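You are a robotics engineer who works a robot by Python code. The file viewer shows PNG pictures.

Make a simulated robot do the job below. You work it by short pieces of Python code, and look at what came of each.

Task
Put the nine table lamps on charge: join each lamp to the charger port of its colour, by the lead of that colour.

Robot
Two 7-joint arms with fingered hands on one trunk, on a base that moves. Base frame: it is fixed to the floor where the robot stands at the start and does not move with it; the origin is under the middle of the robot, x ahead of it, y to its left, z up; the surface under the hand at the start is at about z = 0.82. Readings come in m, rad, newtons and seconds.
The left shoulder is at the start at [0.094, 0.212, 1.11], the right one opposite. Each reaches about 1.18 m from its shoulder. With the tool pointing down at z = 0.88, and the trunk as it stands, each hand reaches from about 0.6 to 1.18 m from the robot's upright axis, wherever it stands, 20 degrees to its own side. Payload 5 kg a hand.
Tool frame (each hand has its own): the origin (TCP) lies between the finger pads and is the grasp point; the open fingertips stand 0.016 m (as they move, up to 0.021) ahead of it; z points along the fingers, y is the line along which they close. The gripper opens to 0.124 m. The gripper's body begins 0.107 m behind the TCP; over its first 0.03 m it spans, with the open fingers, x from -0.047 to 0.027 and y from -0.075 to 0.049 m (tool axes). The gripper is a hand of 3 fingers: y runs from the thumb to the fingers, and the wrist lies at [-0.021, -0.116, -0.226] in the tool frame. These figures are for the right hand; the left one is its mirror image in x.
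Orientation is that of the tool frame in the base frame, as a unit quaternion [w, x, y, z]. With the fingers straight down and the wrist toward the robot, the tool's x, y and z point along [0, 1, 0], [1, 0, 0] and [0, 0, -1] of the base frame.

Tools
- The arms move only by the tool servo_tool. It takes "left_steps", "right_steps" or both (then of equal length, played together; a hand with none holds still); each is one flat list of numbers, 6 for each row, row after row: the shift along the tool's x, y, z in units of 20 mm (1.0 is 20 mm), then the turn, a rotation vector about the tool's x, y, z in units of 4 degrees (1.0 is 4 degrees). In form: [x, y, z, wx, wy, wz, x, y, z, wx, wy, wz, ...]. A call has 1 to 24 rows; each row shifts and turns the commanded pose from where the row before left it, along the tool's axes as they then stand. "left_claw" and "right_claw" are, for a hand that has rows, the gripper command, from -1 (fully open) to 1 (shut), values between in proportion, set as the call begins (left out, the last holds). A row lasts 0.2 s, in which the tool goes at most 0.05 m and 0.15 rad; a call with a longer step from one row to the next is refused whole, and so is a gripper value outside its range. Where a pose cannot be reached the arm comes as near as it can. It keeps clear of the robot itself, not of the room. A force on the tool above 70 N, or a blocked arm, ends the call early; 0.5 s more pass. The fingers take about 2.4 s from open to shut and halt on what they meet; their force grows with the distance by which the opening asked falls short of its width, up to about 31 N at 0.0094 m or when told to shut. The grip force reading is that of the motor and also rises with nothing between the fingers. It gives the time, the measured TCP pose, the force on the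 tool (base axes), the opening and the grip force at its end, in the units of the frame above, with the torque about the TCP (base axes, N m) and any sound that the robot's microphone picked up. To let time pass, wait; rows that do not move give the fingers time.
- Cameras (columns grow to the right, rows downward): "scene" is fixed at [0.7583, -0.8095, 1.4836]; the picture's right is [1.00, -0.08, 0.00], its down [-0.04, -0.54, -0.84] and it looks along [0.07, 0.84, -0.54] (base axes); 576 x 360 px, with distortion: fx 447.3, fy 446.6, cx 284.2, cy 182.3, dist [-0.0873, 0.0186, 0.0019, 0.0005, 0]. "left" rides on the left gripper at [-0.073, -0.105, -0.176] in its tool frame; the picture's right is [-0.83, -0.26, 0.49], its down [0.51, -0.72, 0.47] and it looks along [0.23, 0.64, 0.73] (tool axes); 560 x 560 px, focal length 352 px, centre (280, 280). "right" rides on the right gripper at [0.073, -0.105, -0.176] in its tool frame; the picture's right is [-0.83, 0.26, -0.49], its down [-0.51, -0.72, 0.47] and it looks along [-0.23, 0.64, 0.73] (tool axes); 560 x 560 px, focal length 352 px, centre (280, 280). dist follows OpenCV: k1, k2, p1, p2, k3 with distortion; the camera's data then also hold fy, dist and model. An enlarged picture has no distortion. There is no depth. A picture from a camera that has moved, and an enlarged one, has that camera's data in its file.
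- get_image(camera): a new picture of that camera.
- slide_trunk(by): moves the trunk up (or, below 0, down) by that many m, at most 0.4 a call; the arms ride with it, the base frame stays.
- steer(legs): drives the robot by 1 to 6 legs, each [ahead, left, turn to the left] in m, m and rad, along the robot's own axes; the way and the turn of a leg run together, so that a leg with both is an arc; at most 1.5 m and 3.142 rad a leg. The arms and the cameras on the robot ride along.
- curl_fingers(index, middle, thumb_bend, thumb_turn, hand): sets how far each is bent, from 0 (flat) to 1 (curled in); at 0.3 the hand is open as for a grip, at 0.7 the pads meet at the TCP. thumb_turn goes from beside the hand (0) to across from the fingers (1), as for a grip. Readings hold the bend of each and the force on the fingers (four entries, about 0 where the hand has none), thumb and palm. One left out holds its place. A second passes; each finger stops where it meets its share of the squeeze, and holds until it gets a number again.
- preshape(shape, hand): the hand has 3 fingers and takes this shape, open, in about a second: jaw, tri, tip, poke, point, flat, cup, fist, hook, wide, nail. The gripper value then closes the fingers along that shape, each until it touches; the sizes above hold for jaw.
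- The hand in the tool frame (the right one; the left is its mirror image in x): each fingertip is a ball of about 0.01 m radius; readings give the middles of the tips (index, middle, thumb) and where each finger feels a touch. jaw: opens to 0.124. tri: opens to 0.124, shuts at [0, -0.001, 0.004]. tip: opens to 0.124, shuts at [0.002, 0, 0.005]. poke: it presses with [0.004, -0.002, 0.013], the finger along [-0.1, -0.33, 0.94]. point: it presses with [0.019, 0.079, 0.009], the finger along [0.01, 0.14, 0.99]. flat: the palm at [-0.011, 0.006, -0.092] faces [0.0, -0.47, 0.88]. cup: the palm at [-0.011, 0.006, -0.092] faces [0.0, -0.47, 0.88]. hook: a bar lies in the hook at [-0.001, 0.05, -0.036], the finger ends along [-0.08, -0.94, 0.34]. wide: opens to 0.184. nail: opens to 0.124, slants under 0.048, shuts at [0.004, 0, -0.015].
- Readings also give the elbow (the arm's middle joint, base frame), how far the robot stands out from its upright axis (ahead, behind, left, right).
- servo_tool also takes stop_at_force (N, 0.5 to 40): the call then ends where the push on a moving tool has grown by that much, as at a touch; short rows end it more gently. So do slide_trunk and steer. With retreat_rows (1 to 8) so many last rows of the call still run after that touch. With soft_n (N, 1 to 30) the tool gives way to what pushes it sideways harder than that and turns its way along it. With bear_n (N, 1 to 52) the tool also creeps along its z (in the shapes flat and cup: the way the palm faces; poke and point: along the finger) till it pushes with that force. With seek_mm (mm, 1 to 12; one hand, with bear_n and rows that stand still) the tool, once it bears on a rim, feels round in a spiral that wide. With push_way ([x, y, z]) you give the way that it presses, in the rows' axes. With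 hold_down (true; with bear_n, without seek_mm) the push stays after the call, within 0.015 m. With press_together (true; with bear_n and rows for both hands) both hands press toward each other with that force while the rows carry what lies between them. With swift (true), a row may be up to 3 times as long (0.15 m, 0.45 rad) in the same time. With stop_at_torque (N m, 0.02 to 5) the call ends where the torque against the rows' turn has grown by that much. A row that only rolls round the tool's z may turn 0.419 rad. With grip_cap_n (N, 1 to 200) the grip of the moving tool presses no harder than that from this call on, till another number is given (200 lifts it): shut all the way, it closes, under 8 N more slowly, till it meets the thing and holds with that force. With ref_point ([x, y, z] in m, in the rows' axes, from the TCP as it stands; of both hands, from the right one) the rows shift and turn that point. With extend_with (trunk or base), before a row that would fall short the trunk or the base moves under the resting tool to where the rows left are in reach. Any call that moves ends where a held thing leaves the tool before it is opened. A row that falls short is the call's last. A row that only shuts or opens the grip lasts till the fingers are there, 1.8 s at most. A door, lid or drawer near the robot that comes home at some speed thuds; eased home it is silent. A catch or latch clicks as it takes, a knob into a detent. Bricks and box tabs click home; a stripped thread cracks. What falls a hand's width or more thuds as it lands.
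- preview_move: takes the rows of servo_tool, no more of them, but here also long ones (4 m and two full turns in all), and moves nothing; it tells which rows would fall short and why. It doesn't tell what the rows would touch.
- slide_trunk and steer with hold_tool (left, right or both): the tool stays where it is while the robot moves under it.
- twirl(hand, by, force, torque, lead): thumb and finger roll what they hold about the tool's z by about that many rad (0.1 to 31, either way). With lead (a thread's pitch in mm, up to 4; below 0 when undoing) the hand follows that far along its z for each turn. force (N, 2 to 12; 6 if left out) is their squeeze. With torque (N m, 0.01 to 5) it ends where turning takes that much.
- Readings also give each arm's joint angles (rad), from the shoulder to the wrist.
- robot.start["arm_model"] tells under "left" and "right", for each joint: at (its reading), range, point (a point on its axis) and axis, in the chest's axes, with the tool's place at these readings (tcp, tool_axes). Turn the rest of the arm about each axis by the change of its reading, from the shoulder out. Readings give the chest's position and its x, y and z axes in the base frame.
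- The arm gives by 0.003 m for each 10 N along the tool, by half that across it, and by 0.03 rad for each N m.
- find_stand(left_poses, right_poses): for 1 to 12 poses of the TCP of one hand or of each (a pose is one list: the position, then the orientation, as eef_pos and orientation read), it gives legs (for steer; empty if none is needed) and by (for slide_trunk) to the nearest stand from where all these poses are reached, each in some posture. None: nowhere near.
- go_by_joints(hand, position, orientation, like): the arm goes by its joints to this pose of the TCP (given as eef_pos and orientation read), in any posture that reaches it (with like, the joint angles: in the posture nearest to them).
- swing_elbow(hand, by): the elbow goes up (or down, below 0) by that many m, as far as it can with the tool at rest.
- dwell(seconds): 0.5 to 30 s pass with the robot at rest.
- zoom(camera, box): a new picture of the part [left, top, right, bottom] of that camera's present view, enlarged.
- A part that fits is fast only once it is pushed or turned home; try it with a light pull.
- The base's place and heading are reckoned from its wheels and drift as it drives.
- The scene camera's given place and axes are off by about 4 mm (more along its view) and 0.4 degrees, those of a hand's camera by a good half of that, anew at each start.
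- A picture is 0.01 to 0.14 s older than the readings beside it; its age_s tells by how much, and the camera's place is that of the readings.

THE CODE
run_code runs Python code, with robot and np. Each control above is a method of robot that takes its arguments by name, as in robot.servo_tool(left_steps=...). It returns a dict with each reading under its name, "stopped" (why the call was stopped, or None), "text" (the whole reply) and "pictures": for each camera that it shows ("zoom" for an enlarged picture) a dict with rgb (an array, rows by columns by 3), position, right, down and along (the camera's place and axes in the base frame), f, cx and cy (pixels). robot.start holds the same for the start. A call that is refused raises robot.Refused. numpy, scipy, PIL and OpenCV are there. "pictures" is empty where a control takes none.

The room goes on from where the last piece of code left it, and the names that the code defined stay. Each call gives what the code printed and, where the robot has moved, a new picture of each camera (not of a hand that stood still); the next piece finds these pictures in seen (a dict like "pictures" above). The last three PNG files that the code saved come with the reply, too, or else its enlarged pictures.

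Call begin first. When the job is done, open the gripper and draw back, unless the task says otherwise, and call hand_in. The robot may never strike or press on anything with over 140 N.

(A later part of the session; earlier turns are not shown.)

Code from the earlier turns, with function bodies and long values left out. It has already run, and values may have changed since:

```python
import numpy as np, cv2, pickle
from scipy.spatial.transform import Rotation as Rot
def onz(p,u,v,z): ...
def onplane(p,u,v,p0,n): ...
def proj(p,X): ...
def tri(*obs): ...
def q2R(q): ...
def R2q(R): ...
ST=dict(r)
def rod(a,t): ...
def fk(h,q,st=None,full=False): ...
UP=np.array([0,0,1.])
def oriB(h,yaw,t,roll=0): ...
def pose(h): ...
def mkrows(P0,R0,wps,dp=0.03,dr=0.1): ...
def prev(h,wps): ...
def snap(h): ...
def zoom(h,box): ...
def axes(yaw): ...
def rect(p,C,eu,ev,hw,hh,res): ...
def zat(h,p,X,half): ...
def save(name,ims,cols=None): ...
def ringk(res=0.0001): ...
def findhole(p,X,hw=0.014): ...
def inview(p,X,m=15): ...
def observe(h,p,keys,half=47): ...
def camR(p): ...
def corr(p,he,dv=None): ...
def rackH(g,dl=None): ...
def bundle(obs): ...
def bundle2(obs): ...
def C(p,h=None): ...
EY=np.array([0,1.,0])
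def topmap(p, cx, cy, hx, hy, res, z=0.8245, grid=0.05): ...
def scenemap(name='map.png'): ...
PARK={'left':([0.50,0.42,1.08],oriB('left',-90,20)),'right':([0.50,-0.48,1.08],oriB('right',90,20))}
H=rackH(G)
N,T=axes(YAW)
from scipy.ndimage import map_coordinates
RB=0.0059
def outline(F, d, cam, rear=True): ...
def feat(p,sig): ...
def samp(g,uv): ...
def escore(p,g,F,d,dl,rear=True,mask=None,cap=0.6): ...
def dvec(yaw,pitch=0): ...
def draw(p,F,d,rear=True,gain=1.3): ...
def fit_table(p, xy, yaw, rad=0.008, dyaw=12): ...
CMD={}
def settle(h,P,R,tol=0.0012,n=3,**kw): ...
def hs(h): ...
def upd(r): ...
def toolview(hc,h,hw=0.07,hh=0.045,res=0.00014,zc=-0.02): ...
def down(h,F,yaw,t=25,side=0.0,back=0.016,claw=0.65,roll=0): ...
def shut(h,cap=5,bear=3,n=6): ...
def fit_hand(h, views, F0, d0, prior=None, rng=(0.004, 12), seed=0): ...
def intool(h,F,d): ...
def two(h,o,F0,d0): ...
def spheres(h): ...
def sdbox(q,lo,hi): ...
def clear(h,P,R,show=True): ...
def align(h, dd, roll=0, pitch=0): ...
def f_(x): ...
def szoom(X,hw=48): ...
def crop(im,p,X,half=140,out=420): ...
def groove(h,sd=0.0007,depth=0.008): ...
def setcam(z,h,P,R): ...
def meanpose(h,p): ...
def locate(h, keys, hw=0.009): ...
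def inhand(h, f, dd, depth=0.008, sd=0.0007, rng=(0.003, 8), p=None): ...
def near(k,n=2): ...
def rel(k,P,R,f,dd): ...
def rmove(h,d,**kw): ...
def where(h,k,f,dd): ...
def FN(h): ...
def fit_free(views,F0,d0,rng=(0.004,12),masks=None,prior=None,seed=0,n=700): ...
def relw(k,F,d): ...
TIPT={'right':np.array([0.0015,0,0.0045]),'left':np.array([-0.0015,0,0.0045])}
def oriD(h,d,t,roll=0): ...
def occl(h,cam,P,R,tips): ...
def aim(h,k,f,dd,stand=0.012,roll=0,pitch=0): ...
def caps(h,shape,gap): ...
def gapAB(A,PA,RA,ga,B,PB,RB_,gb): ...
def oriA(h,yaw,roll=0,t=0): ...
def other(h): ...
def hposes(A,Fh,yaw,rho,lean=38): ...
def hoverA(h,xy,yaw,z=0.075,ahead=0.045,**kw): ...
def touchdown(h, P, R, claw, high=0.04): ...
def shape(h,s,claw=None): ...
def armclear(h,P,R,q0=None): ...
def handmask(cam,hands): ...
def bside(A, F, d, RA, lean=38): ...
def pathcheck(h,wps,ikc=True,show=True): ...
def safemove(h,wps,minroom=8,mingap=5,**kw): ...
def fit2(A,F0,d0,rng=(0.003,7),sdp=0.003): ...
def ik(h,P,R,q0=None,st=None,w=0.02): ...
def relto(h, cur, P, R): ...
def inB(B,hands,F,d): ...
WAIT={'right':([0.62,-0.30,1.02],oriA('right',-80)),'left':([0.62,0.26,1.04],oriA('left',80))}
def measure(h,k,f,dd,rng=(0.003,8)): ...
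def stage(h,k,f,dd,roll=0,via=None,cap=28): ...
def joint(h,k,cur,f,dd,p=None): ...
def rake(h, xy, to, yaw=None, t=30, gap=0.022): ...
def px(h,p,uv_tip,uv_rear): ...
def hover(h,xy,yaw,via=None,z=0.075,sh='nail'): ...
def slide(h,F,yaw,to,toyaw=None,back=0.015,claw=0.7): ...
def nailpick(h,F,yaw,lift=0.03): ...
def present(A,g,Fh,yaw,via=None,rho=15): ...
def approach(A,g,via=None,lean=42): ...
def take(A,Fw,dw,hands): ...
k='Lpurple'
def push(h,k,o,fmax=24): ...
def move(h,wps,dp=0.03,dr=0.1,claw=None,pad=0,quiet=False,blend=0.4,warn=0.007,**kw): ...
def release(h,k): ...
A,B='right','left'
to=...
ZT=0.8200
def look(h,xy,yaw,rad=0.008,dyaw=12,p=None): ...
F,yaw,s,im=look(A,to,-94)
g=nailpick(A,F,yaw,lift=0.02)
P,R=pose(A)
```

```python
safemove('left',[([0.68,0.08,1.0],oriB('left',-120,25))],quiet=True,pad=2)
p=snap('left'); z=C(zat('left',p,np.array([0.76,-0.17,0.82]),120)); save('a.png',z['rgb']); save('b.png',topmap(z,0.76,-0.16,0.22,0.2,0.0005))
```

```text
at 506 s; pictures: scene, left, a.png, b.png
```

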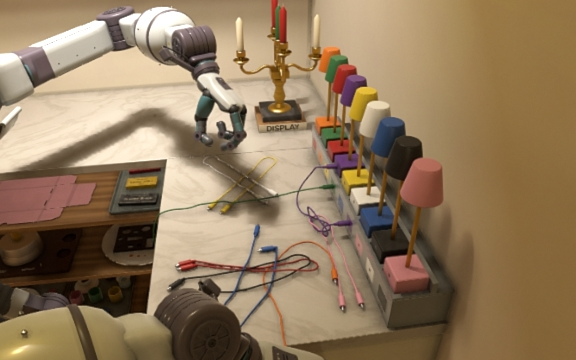

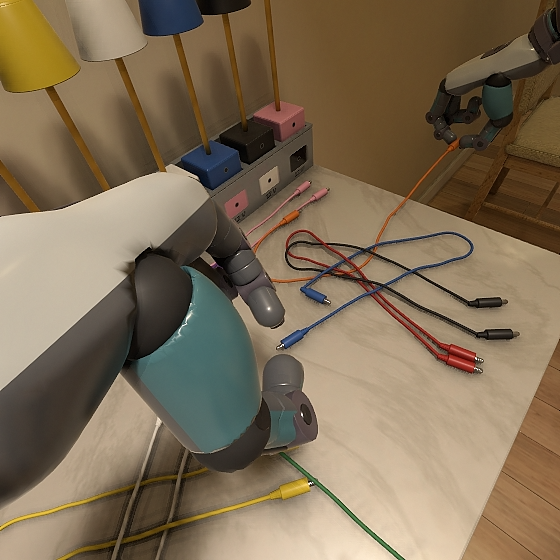

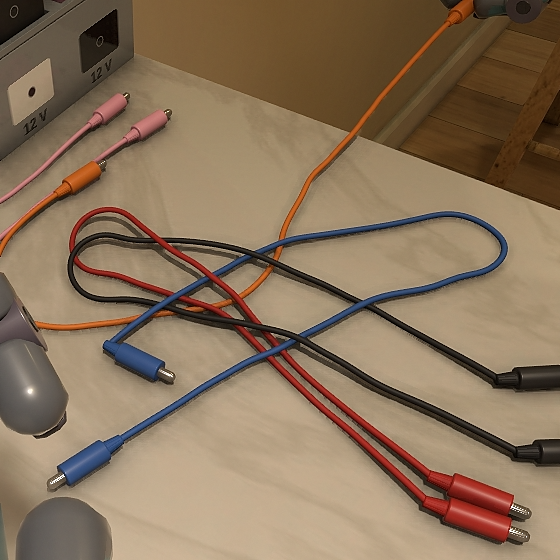

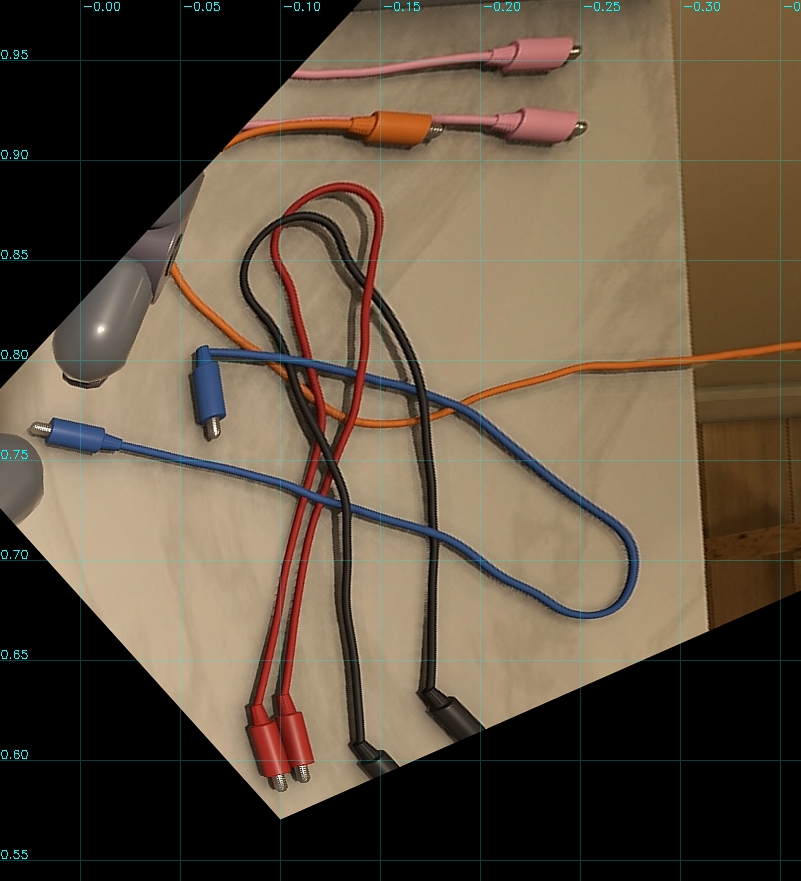

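```python
R=pose(A)[1]
wps=[([0.85,-0.40,0.97],R),([0.86,-0.26,1.12],R)]
pathcheck(A,wps); r=safemove(A,wps,dp=0.015,pad=2); hs(A)
p=snap('left'); z=zat('left',p,np.array([0.80,-0.17,0.90]),130)
```

```text
path right room (52, 'pip', 'shade') other hand (304, 'K0', 'B0') forearm-cand 0.621 ik miss 0.000 [ 2.38  0.84 -1.35  1.59 -1.9   1.49 -2.35]
right at [ 0.8613 -0.261   1.1187] err [ 1.3 -1.  -1.3] rot [0.1 0.1 0. ] F [0.07, 0.23, 0.06] stop  q [ 2.65  0.84 -1.74  1.6  -1.73  1.3  -2.3 ] elb [ 0.41 -0.55  1.26]
right open 0.0038 grip 12.2 ff [9.5, 0.1, 0.0, 0.0, 9.5, 0.0] tips [0.006, 0.0116, -0.0141] [0.0039, -0.0149, -0.0156] touch [[0.0044, 0.0037, -0.0112], None, [0.0042, -0.0067, -0.0134]] F [0.07, 0.23, 0.06]
at 512 s; pictures: scene, right, 774_zoom.png
```

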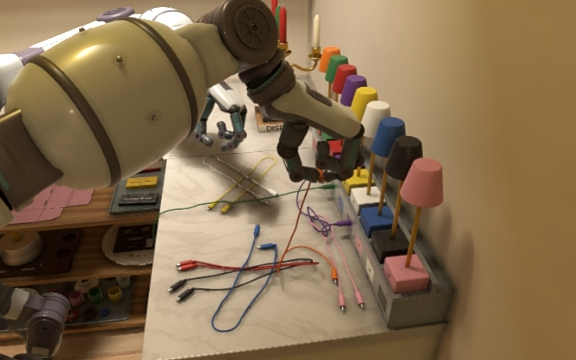

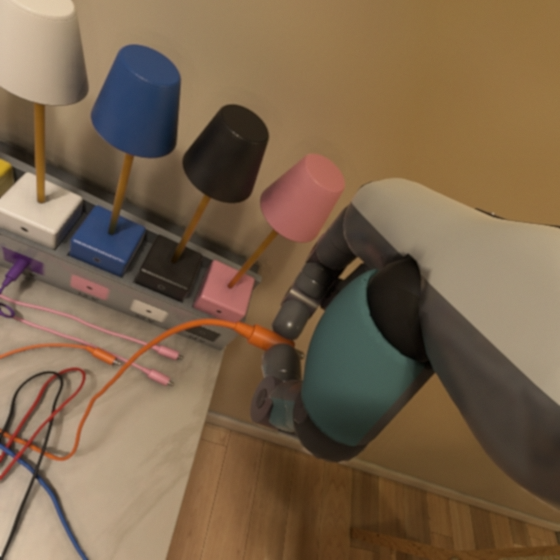

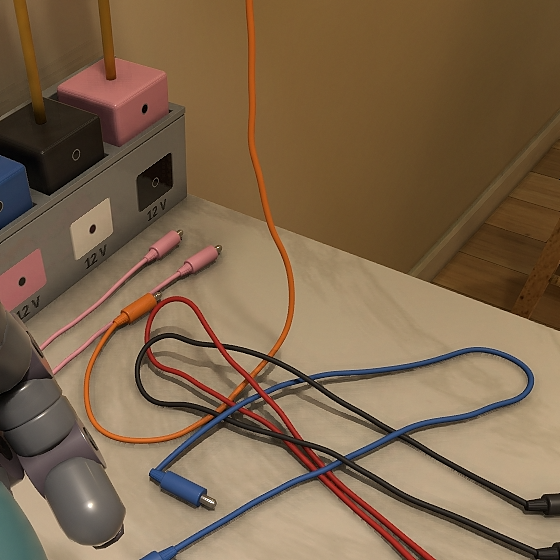

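```python
r=safemove(A,[([0.875,-0.22,1.25],R)],dp=0.012,pad=3); hs(A)
p=snap('left'); z=zat('left',p,np.array([0.80,-0.17,0.92]),130)
```

```text
right at [ 0.8769 -0.2187  1.2514] err [1.9 1.3 1.4] rot [0.1 0.1 0. ] F [0.09, -0.62, 0.23] stop  q [ 2.69  0.68 -1.56  1.36 -1.69  1.49 -2.4 ] elb [ 0.44 -0.48  1.3 ]
right open 0.0038 grip 12.0 ff [10.7, 0.0, 0.1, 0.1, 10.1, 0.1] tips [0.0056, 0.0099, -0.014] [0.0039, -0.0149, -0.0156] touch [[0.0046, 0.0035, -0.0113], None, [0.0045, -0.0064, -0.0127]] F [0.09, -0.62, 0.23]
at 515 s; pictures: scene, right, 778_zoom.png
```

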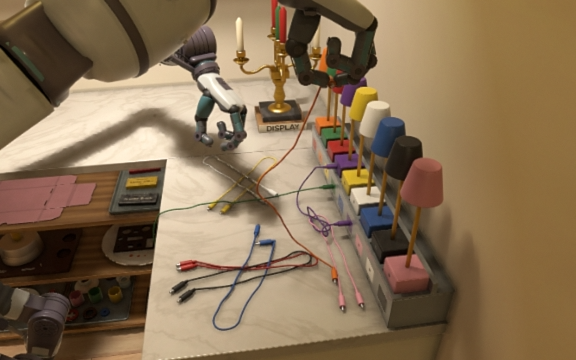

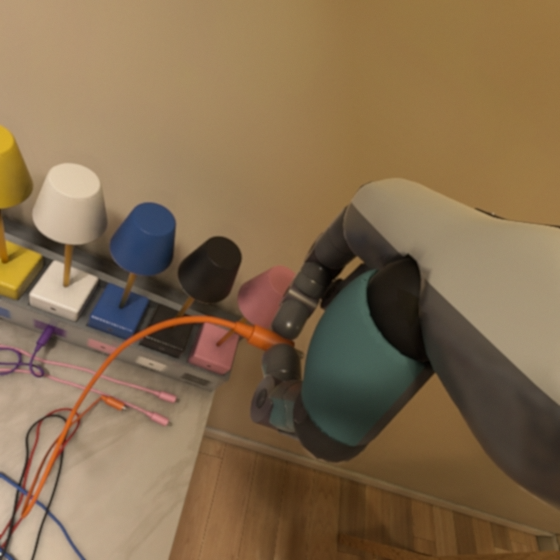

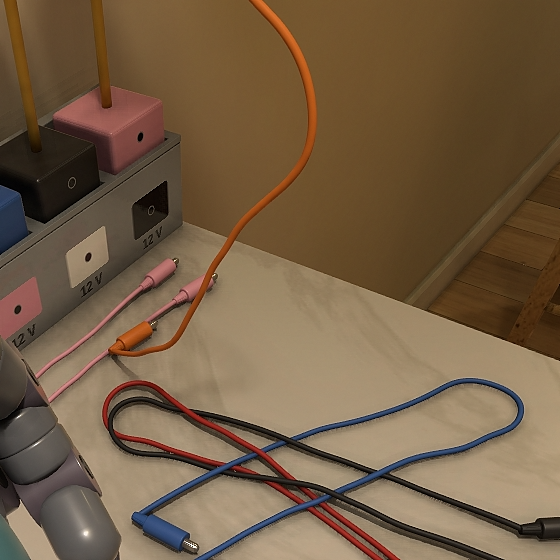

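```python
PARK['left']=([0.56,0.42,1.06],oriA('left',90))
safemove('left',[PARK['left']],quiet=True)
R2=oriA(A,-90,50)
wps=[([0.86,-0.20,1.36],oriA(A,-90,30)),([0.82,-0.16,1.47],R2)]
pathcheck(A,wps+[([0.66,0.12,1.47],R2),([0.62,0.17,1.30],R2)])
r=safemove(A,wps,dp=0.015,dr=0.06,pad=4); hs(A)
```

```text
path right room (162, 'dip', 'shade') other hand (92, 'K0', 'K0') forearm-cand 0.409 ik miss 0.000 [ 2.77  0.22 -1.45  2.11 -2.43  1.89 -1.46]
right at [ 0.8205 -0.1612  1.4691] err [ 0.5 -1.2 -0.9] rot [0.  0.2 0.1] F [-0.12, 0.19, -0.11] stop  q [ 2.67  0.77 -1.26  1.77 -2.36  1.29 -2.14] elb [ 0.41 -0.52  1.29]
right open 0.0038 grip 12.6 ff [11.3, 0.1, 0.0, 0.0, 10.3, 0.1] tips [0.0056, 0.0099, -0.014] [0.0046, -0.0147, -0.0171] touch [[0.0027, 0.0024, -0.0097], None, [0.0042, -0.0069, -0.0129]] F [-0.12, 0.19, -0.11]
at 523 s; pictures: scene, right, left
```

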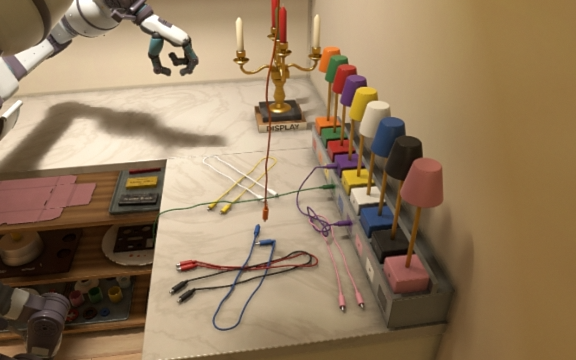

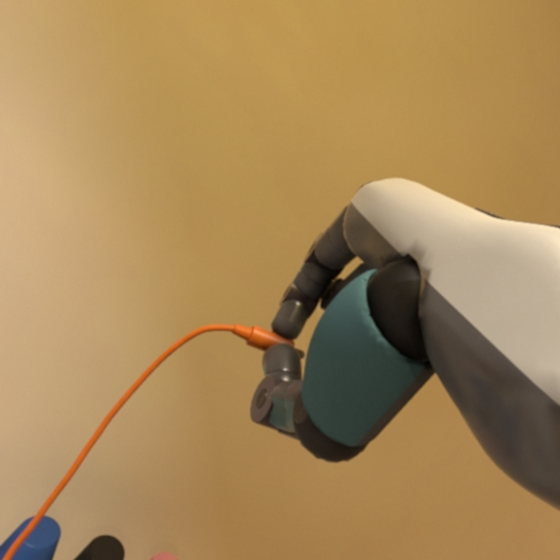

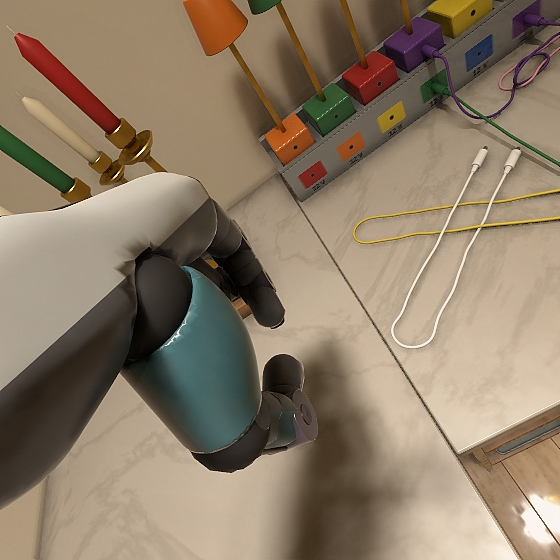

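```python
r=safemove(A,[([0.72,0.0,1.47],oriA(A,-80,55)),([0.65,0.11,1.46],oriA(A,-80,60))],dp=0.012,dr=0.06,pad=8); hs(A)
upd(robot.dwell(seconds=2))
p=snap('left'); z=szoom(np.array([0.62,0.17,0.88]),70); save('a.png',p['rgb']); save('b.png',z['rgb']); print(z['f'],z['cx'],z['cy'])
```

```text
right at [0.6509 0.1097 1.4625] err [ 0.9 -0.3  2.5] rot [-0.   0.2  0. ] F [0.02, 0.17, -0.25] stop  q [ 2.77  0.43 -1.25  2.03 -2.52  1.57 -1.78] elb [ 0.46 -0.38  1.36]
right open 0.0036 grip 12.2 ff [11.3, 0.0, 0.0, 0.0, 10.1, 0.1] tips [0.0056, 0.0099, -0.014] [0.0042, -0.0149, -0.016] touch [[0.0034, 0.0025, -0.0088], None, [0.0042, -0.0075, -0.0116]] F [0.02, 0.17, -0.25]
1797.2 638.3 209.4
at 537 s; pictures: scene, right, a.png, b.png
```

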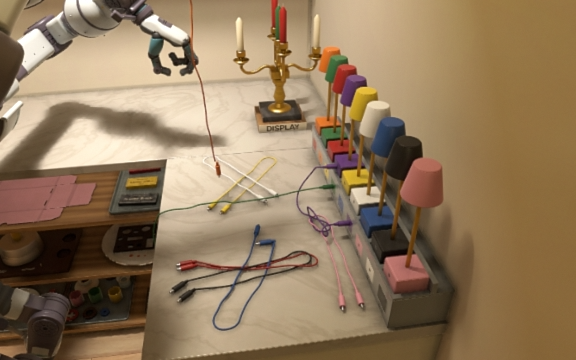

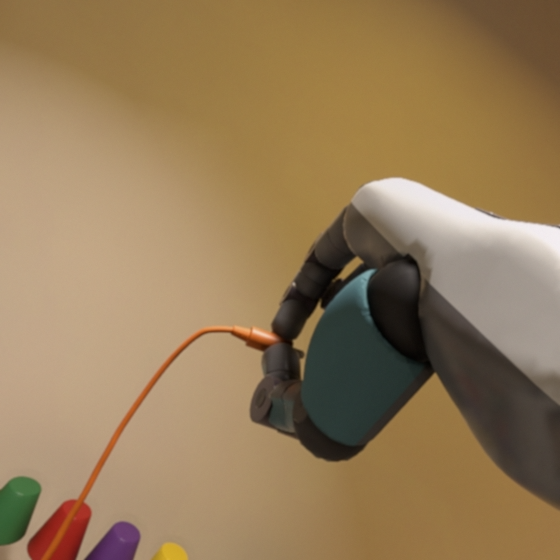

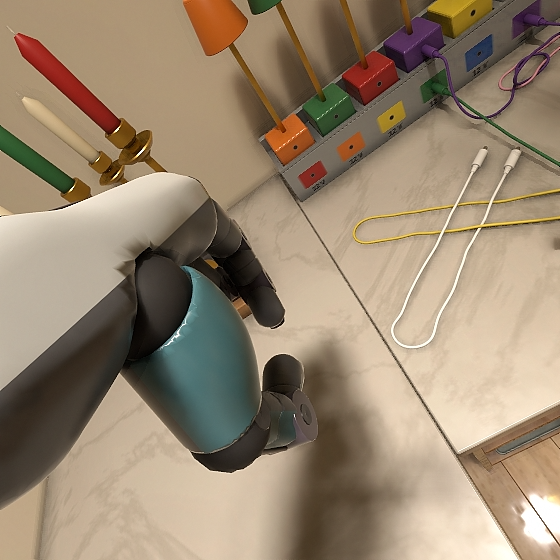

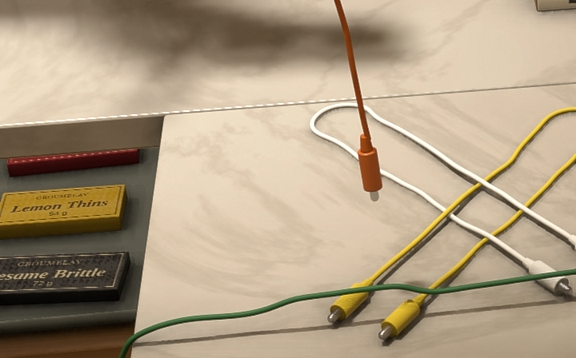

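```python
print(onplane(z,375,200,np.array([0,0.165,0]),EY))
wps=[([0.60,0.13,1.42],oriA(A,-80,60)),([0.595,0.135,1.38],None),([0.60,0.18,1.33],oriA(A,-85,55))]
r=safemove(A,wps,dp=0.007,dr=0.06,pad=2); hs(A)
z=szoom(np.array([0.62,0.17,0.85]),70)
```

```text
[0.6728 0.165  0.8657]
right at [0.6009 0.1824 1.3313] err [0.9 2.4 1.3] rot [ 0.   0.  -0.1] F [-0.14, -0.19, -0.14] stop  q [ 2.73  0.22 -1.36  2.14 -2.55  1.88 -1.55] elb [ 0.5  -0.28  1.36]
right open 0.0033 grip 11.8 ff [11.6, 0.0, 0.0, 0.1, 10.3, 0.0] tips [0.0056, 0.0099, -0.014] [0.0042, -0.0149, -0.016] touch [[0.0032, 0.0033, -0.0086], None, [0.004, -0.0072, -0.0117]] F [-0.14, -0.19, -0.14]
at 548 s; pictures: scene, right, 791_zoom.png
```

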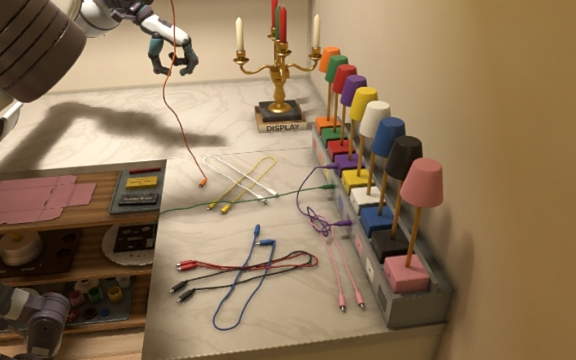

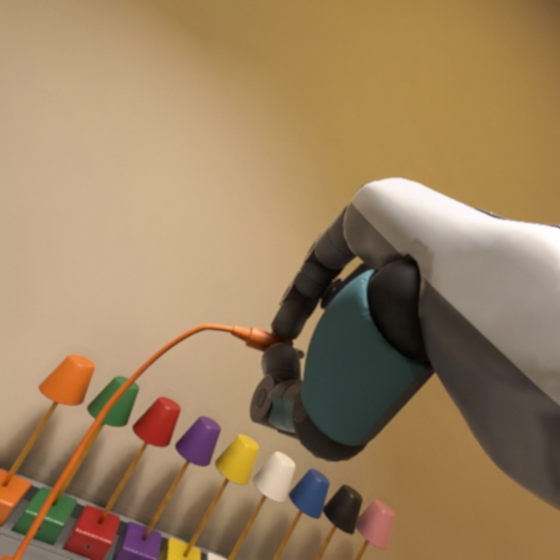

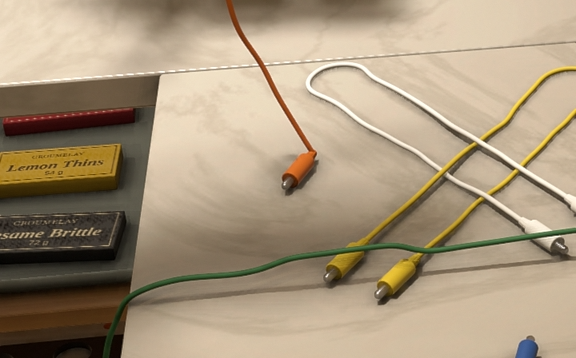

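```python
Fh=np.array([0.74,-0.03,0.935]); RA=oriA(A,-55,15)
r=safemove(A,[([0.72,0.19,1.20],oriA(A,-80,35)),([0.78,0.10,1.04],oriA(A,-70,15)),(Fh-RA@g[0],RA)],dp=0.018,dr=0.07,pad=2,quiet=True); hs(A)
st=approach(A,g,via=[([0.60,0.30,1.08],oriB('left',-60,20,-20))]); inB(B,st[2],st[0],st[1])
```

```text
right open 0.0033 grip 12.1 ff [11.5, 0.0, 0.0, 0.1, 10.0, 0.1] tips [0.0056, 0.0099, -0.014] [0.0042, -0.0149, -0.016] touch [[0.003, 0.0035, -0.0098], None, [0.0044, -0.007, -0.0123]] F [-0.05, 0.04, -0.47]
two-view fit 1.72 shift in A axes [ 0.2 -0.5 -0.8] dir [-0.982  0.017 -0.188]
two-view fit 1.73 shift in A axes [ 0.5 -0.3 -0.5] dir [-0.977  0.023 -0.213]
for B: back 20.4 across 0.2 outward 1.6
at 565 s; pictures: scene, right, left, a.png
```

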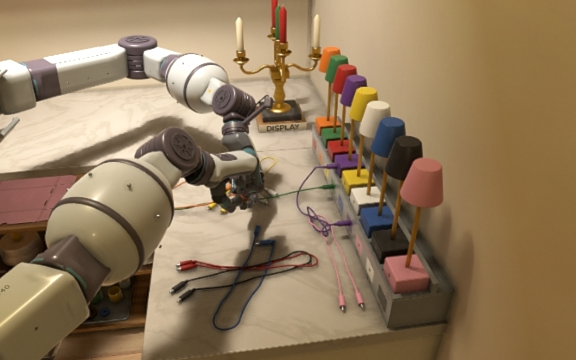

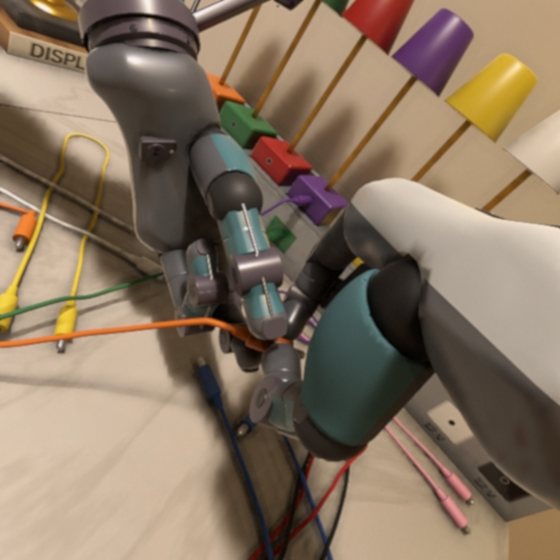

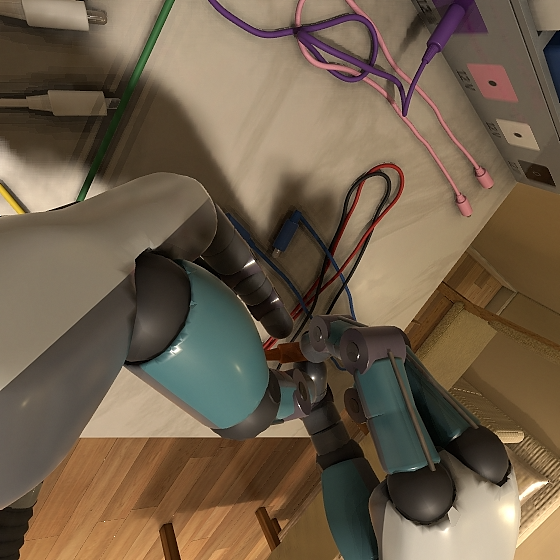

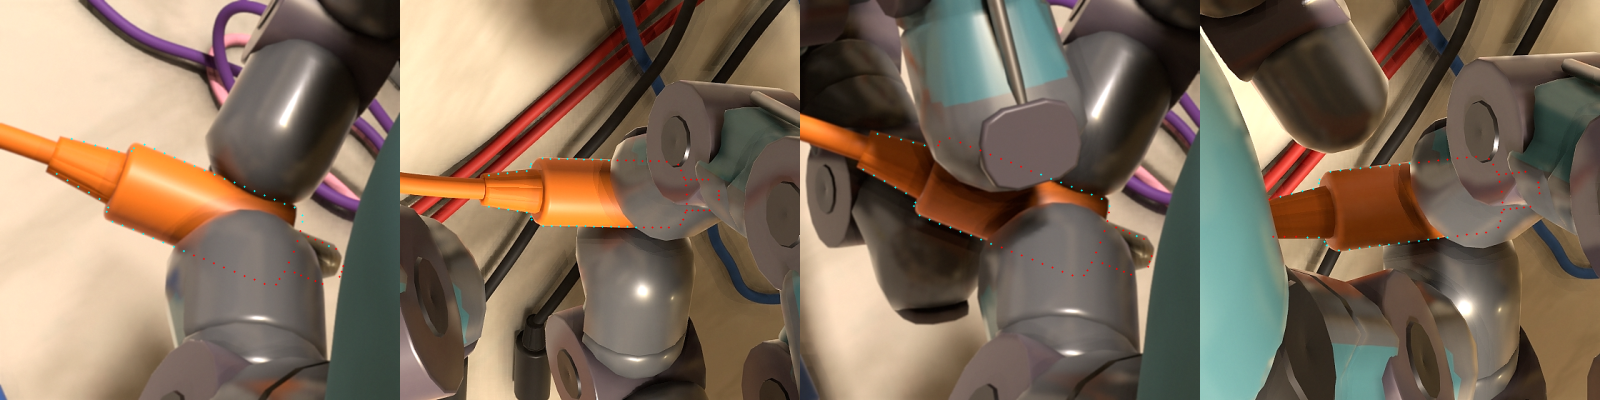

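```python
def stage(h,k,f,dd,roll=0,via=None,cap=26,back=0.07):
    P,R=aim(h,k,f,dd,0.014,roll); clear(h,H[k]-R@f,R)
    up=0.04 if k[0]=='P' else 0.01
    Pm=P-N*(back+0.05); Pm[2]=max(0.95,Pm[2])
    wps=(via or [])+[(Pm,R),(P-N*back+UP*up,R),(P-N*0.015,R)]
    safemove(h,wps,dp=0.022,dr=0.08,quiet=True,minroom=5)
    r=move(h,[(P,R)],dp=0.008,pad=4,quiet=True,claw=1.0,grip_cap_n=cap); hs(h)
    cur,f,dd,o,im=measure(h,k,f,dd,rng=(0.004,10)); f,dd,o,ims=joint(h,k,cur,f,dd)
    for i in range(2):
        d=cur[1]@dd
        if np.degrees(np.arccos(d@N))<2.0 and np.hypot(o[1],o[2])<0.002: break
        P,R=aim(h,k,f,dd,0.010,roll); a=[c for c in clear(h,H[k]-R@f,R,False) if c[2]!='table'][0]
        if a[0]<4: print(a); raise RuntimeError('tight')
        r=move(h,[relto(h,cur,P,R)],dp=0.005,dr=0.04,pad=2,quiet=True,blend=0)
        cur,f,dd,o,im=measure(h,k,f,dd); f,dd,o,ims=joint(h,k,cur,f,dd)
    save('a.png',ims); print('q',ST[h+'_joint angles'])
    return cur,f,dd,o
fB,dB=take(A,*st)
safemove(A,[WAIT[A]],quiet=True)
k='Porange'
cur,fB,dB,o=stage(B,k,fB,dB,roll=-8)
```

```text
for B: back 20.4 across 0.2 outward 1.6
left open 0.0093 grip 5.4 ff [4.6, 0.0, 0.0, 0.1, 5.4, 0.0] tips [-0.0029, 0.0147, 0.0044] [-0.0003, -0.0133, 0.0036] touch [[-0.003, 0.007, 0.0043], None, [-0.0018, -0.0046, 0.0028]] F [-0.28, 0.02, 0.66]
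left open 0.0082 grip 14.3 ff [11.9, 0.0, 0.0, 0.0, 11.4, 0.0] tips [-0.0035, 0.0136, 0.0045] [0.0005, -0.012, 0.0038] touch [[-0.0033, 0.0079, 0.0037], None, [-0.0021, -0.0041, 0.0025]] F [1.1, -0.4, 0.2]
fit 0.83 in tool: front [-0.0173 -0.0012  0.0153] dir [-0.8001 -0.1227  0.5872] lean 36.3 side -7.0 back 19.5 off [-0.3  0.4 -0.3]
clear [(15, 'thk', 'rack'), (21, 'dip', 'rack'), (21, 'thk', 'base'), (27, 'dip', 'base')] [(34, 'mpip', 'table')]
left open 0.0083 grip 26.3 ff [23.7, 0.0, 0.1, 0.1, 23.1, 0.0] tips [-0.003, 0.0145, 0.0052] [0.0001, -0.0106, 0.0031] touch [[-0.002, 0.0084, 0.0039], None, [-0.0014, -0.0032, 0.0023]] F [-0.28, -0.19, -0.18]
sockets ['Pred', 'Lorange', 'Porange', 'Lgreen', 'Pyellow', 'Lred'] shift [ 0.7  1.  -0.5] res 0.4
fit 0.80 in tool: front [-0.0172 -0.001   0.0154] dir [-0.7907 -0.182   0.5845] lean 36.5 side -10.5 back 19.6 off [-0.3  0.6 -0.2]
pin tip (in,left,up) mm [-13.    1.8  -0.5] yaw -3.3 pitch 0.4
joint fit 1.41, scene points 31 moved in tool [0.3 0.4 0.8] pin tip (in,left,up) mm [-12.8   2.   -1.6] yaw -3.6 pitch -0.9
sockets ['Pred', 'Lorange', 'Porange', 'Lgreen', 'Pyellow', 'Lred'] shift [ 0.2  0.2 -0.6] res 0.2
fit 0.84 in tool: front [-0.0175 -0.0005  0.0156] dir [-0.7881 -0.1695  0.5917] lean 36.9 side -9.8 back 19.8 off [-0.4  0.9 -0.3]
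pin tip (in,left,up) mm [-10.5   0.8   0.8] yaw 0.8 pitch 0.9
joint fit 1.49, scene points 31 moved in tool [0.2 0.3 0.5] pin tip (in,left,up) mm [-10.4   1.    0. ] yaw 0.7 pitch -0.6
q [2.433, 0.571, -2.114, 1.576, -2.04, 1.541, -0.012]
at 585 s; pictures: scene, right, left, b.png, a.png
```

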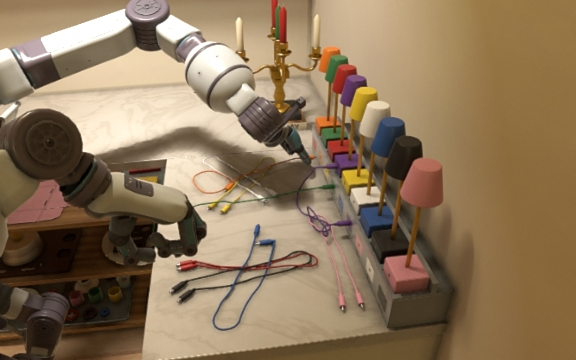

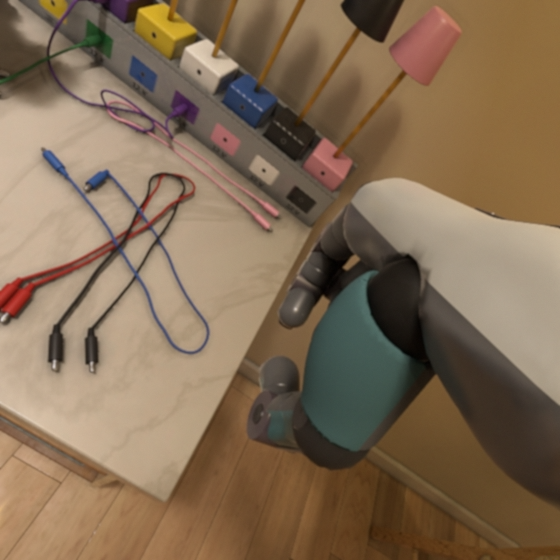

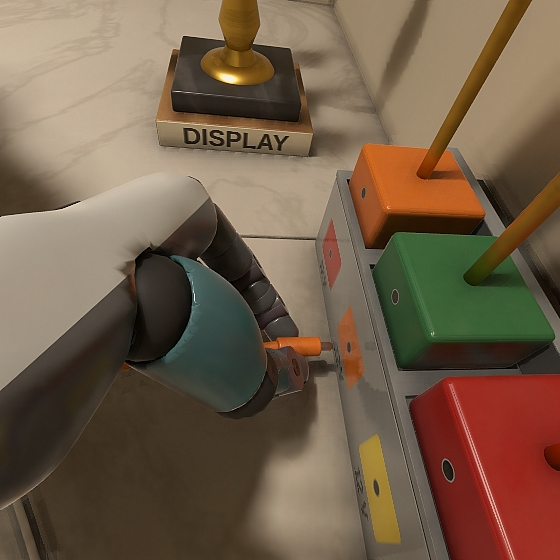

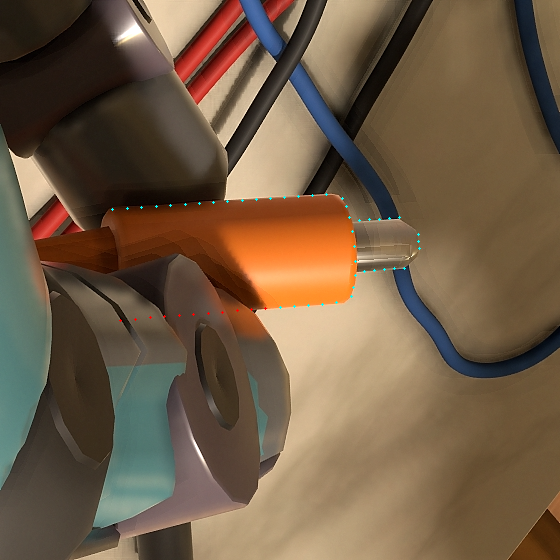

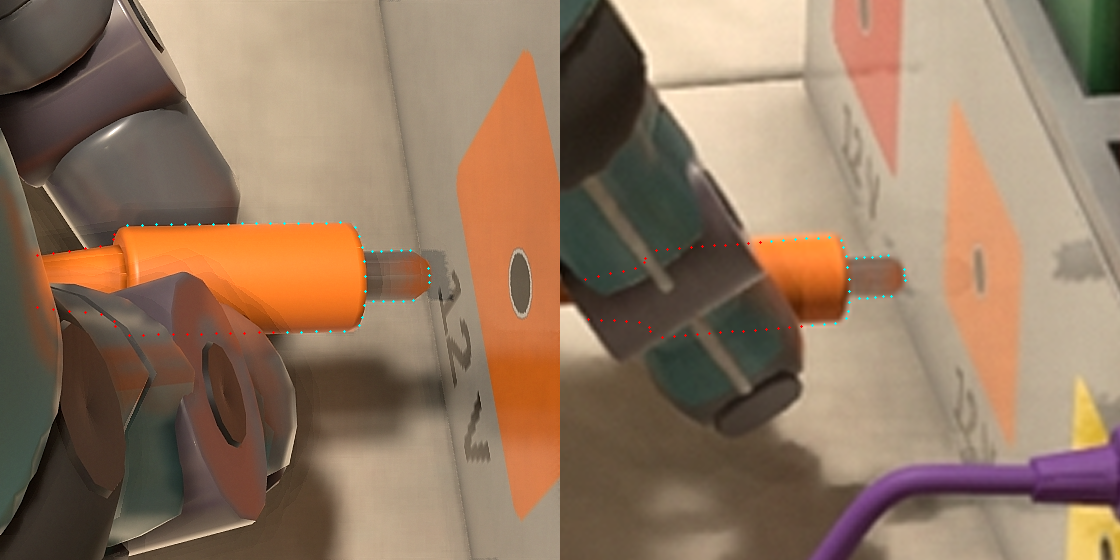

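```python
DONE=['Ppurple','Pgreen','Lpurple']
def finish(h,k,o):
    ok=push(h,k,o); print('snap',ok)
    if not ok:
        z=zat(h,snap(h),H[k],50); z2=szoom(H[k]); save('a.png',[z['rgb'],crop(z2['rgb'],z2,H[k],80,560)]); raise RuntimeError('not seated')
    im=release(h,k); z2=szoom(H[k]); save('a.png',[im,crop(z2['rgb'],z2,H[k]-N*0.015,100,560)]); DONE.append(k)
finish(B,k,o)
safemove(B,[([0.74,0.26,1.0],oriB('left',-40,25)),PARK['left']],quiet=True)
scenemap()
```

```text
!! heard snap
['1.9:1.3(0.7,-0.1)', '3.3:2.9(0.8,-0.5)', '3.9:5.5(1.2,-0.5)', '5.2:7.7(0.8,-0.6)', '6.6:9.6(0.3,-0.6)', '8.7:8.9(-0.2,-1.6)', '10.5:10.5(0.5,-1.3)', '10.7:13.8(0.5,-1.7)'] ['snap']
left open 0.0089 grip 26.3 ff [25.8, 0.0, 0.0, 0.0, 24.3, 0.0] tips [-0.003, 0.0145, 0.0052] [0.0009, -0.0089, 0.0026] touch [[-0.003, 0.0083, 0.0038], None, [-0.0012, -0.0019, 0.0018]] F [-13.78, -0.36, -1.73]
snap True
after easing [-2.2  0.7 -2.4]
at 608 s; pictures: scene, left, a.png, map.png
```

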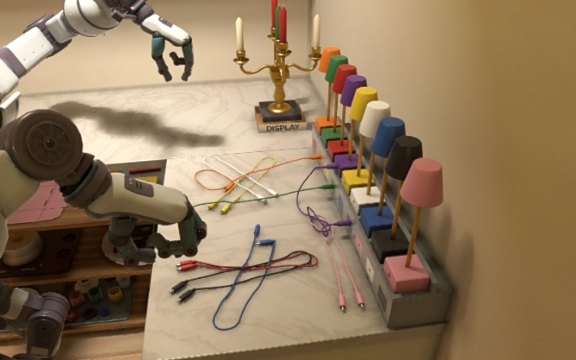

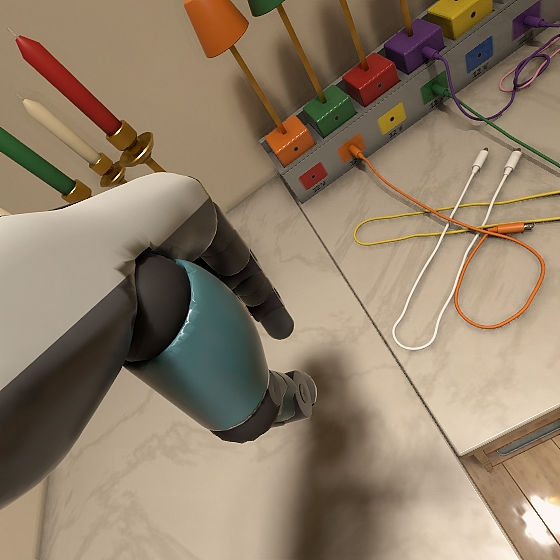

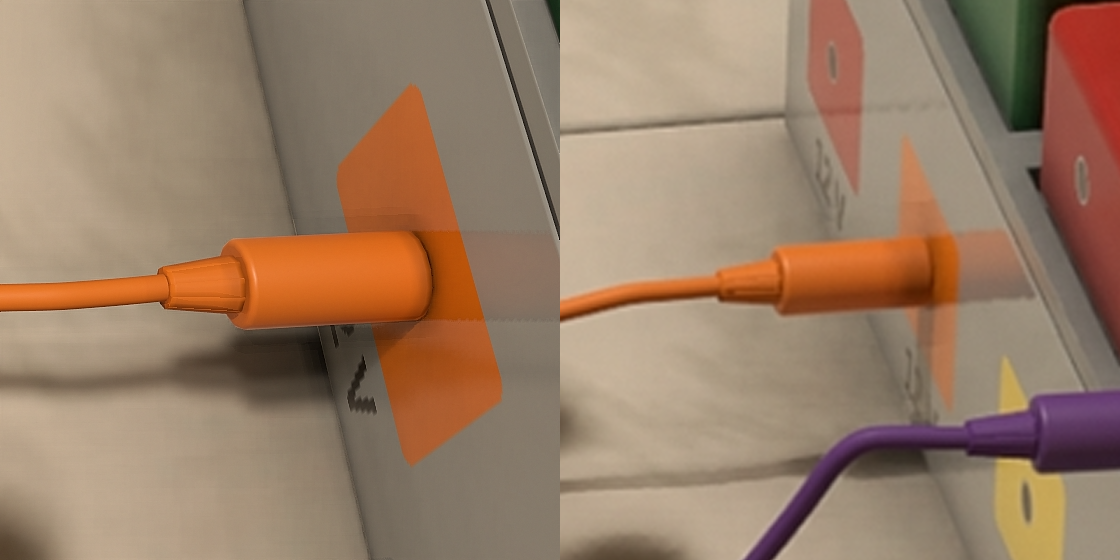

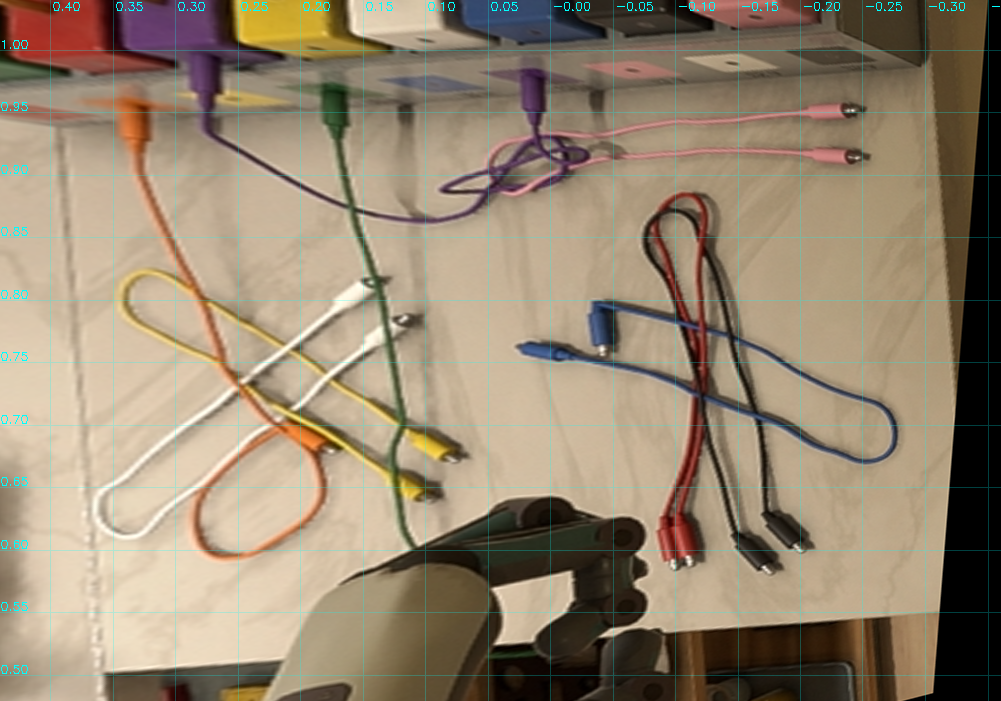

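```python
shape('right','tip')
safemove('right',[([0.58,-0.02,0.95],oriA('right',-110))],quiet=True,pad=2,claw=0.7)
p=snap('right'); pc=setcam(p,'right',*meanpose('right',p)); X0=np.array([0.58,0.10,0.83])
a=setcam(zat('right',pc,X0,110),'right',*meanpose('right',p)); b=szoom(X0,70)
def colmask(z,col):
    hsv=cv2.cvtColor(z['rgb'],cv2.COLOR_RGB2HSV).astype(int); Hh,S,V=hsv[...,0],hsv[...,1],hsv[...,2]
    rng={'green':(45,80),'blue':(100,120),'purple':(125,150),'yellow':(21,32),'orange':(7,16)}
    if col=='red': return ((Hh<6)|(Hh>174))&(S>150)
    if col=='pink': return ((Hh<6)|(Hh>168))&(S>60)&(S<150)
    lo,hi=rng[col]; return (Hh>=lo)&(Hh<=hi)&(S>(150 if col in('yellow','orange') else 70))
def cable3d(views,col,xs,yr,zr):
    ds=[cv2.distanceTransform((~colmask(v,col)).astype(np.uint8),cv2.DIST_L2,3)-cv2.distanceTransform(colmask(v,col).astype(np.uint8),cv2.DIST_L2,3) for v in views]
    Y,Z=np.meshgrid(np.arange(*yr,0.0005),np.arange(*zr,0.0005)); out=[]
    for x in xs:
        Pp=np.c_[np.full(Y.size,x),Y.ravel(),Z.ravel()]; c=0
        for v,d in zip(views,ds):
            uv=proj(v,Pp); c=c+map_coordinates(d,[uv[:,1]-0.5,uv[:,0]-0.5],order=1,cval=99)*np.linalg.norm(Pp[0]-v['position'])/v['f']*1000
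        out.append(np.r_[Pp[c.argmin()],c.min()])
    return np.array(out)
print(cable3d([a,b],'green',np.arange(0.52,0.70,0.015),(0.05,0.16),(0.81,0.86)))
save('a.png',[a['rgb'],b['rgb']])
```

```text
[[ 0.52    0.0875  0.8175 -2.9068]
 [ 0.535   0.0885  0.829  -3.4824]
 [ 0.55    0.0895  0.833  -3.4733]
 [ 0.565   0.0905  0.8345 -3.7796]
 [ 0.58    0.092   0.8335 -3.2617]
 [ 0.595   0.093   0.834  -3.4862]
 [ 0.61    0.094   0.837  -3.4195]
 [ 0.625   0.095   0.8415 -3.4944]
 [ 0.64    0.0965  0.8425 -3.5366]
 [ 0.655   0.098   0.8435 -3.2332]
 [ 0.67    0.0995  0.8345  3.4767]
 [ 0.685   0.097   0.81   29.0453]]
at 612 s; pictures: scene, right, a.png
```

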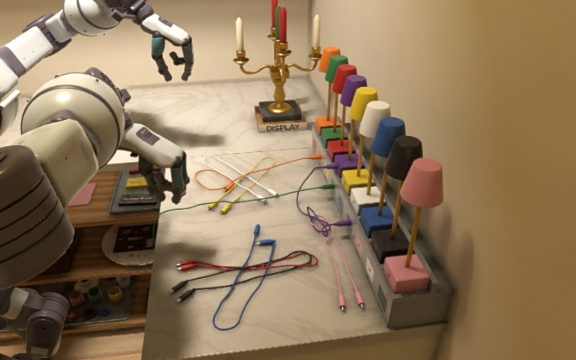

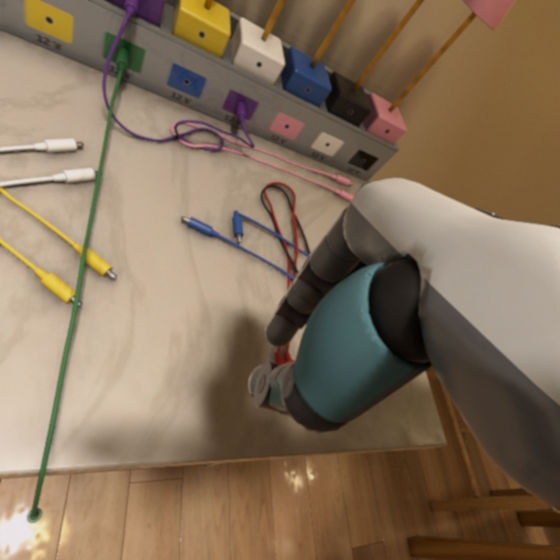

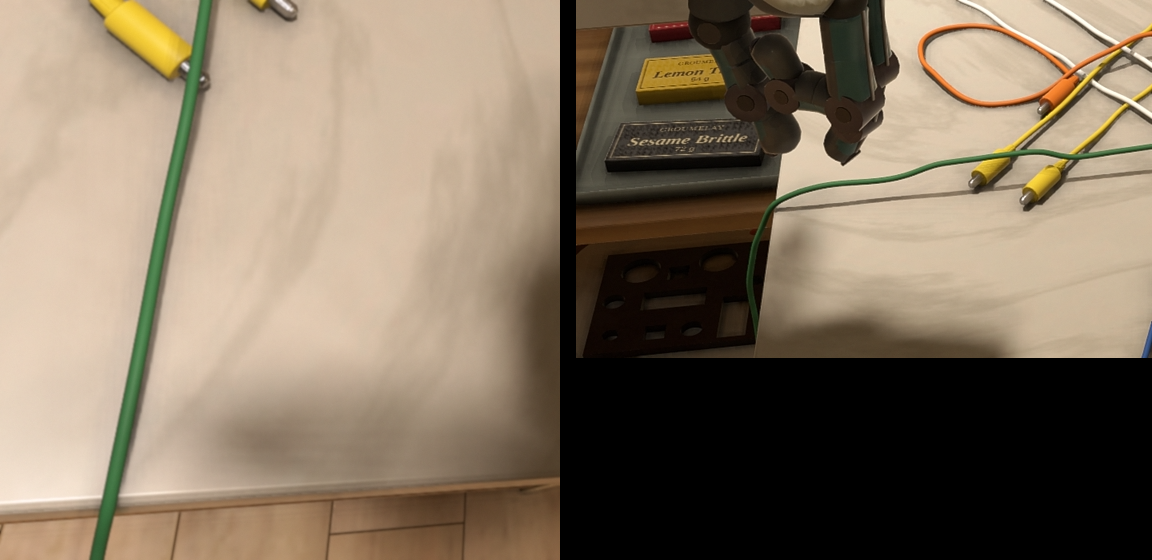

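```python
h='right'; R=oriA(h,-12); Xc=np.array([0.568,0.0908,0.8345]); P=Xc-R@TIPT[h]-UP*0.001
pathcheck(h,[(P+UP*0.06,R),(P,R)])
safemove(h,[(P+UP*0.06,R)],claw=0.65); settle(h,P+UP*0.025,R)
r=move(h,[(P,R)],dp=0.003,stop_at_force=3); hs(h)
r=upd(robot.servo_tool(right_steps=[0]*6*4,right_claw=1.0,grip_cap_n=10)); hs(h)
z=zoom(h,[215,290,335,410]); z=szoom(Xc)
```

```text
path right room (26, 'dip', 'table') other hand (238, 'K0', 'K0') forearm-cand 0.432 ik miss 0.000 [ 2.09  0.63 -1.6   2.13 -1.77  0.9  -2.97]
right at [0.5695 0.0931 0.8972] err [ 0.   2.6 -0.8] rot [-0.1  0.   0.2] F [-0.3, 0.4, -0.4] stop  q [ 2.31  0.62 -1.69  2.13 -1.61  0.85 -2.96] elb [ 0.5  -0.46  1.16]
right at [0.5706 0.09   0.8372] err [ 1.1 -0.5 -0.8] rot [ 0.   0.3 -0.4] F [0.1, 0.3, -0.2] stop  q [ 2.24  0.62 -1.74  2.13 -1.72  0.79 -2.94] elb [ 0.5  -0.46  1.13]
right open 0.0197 grip 0.1 ff [0.0, 0.0, 0.0, 0.0, 0.0, 0.1] tips [0.0019, 0.0206, 0.0044] [0.0004, -0.0211, 0.0033] touch None F [0.1, 0.3, -0.2]
right open 0.0002 grip 10.1 ff [0.0, 0.0, 0.1, 0.0, 0.0, 0.0] tips [0.0028, 0.0086, 0.0057] [0.0006, -0.0096, 0.004] touch None F [0.03, -0.03, 0.11]
at 623 s; pictures: scene, right, 878_zoom.png, 879_zoom.png
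```

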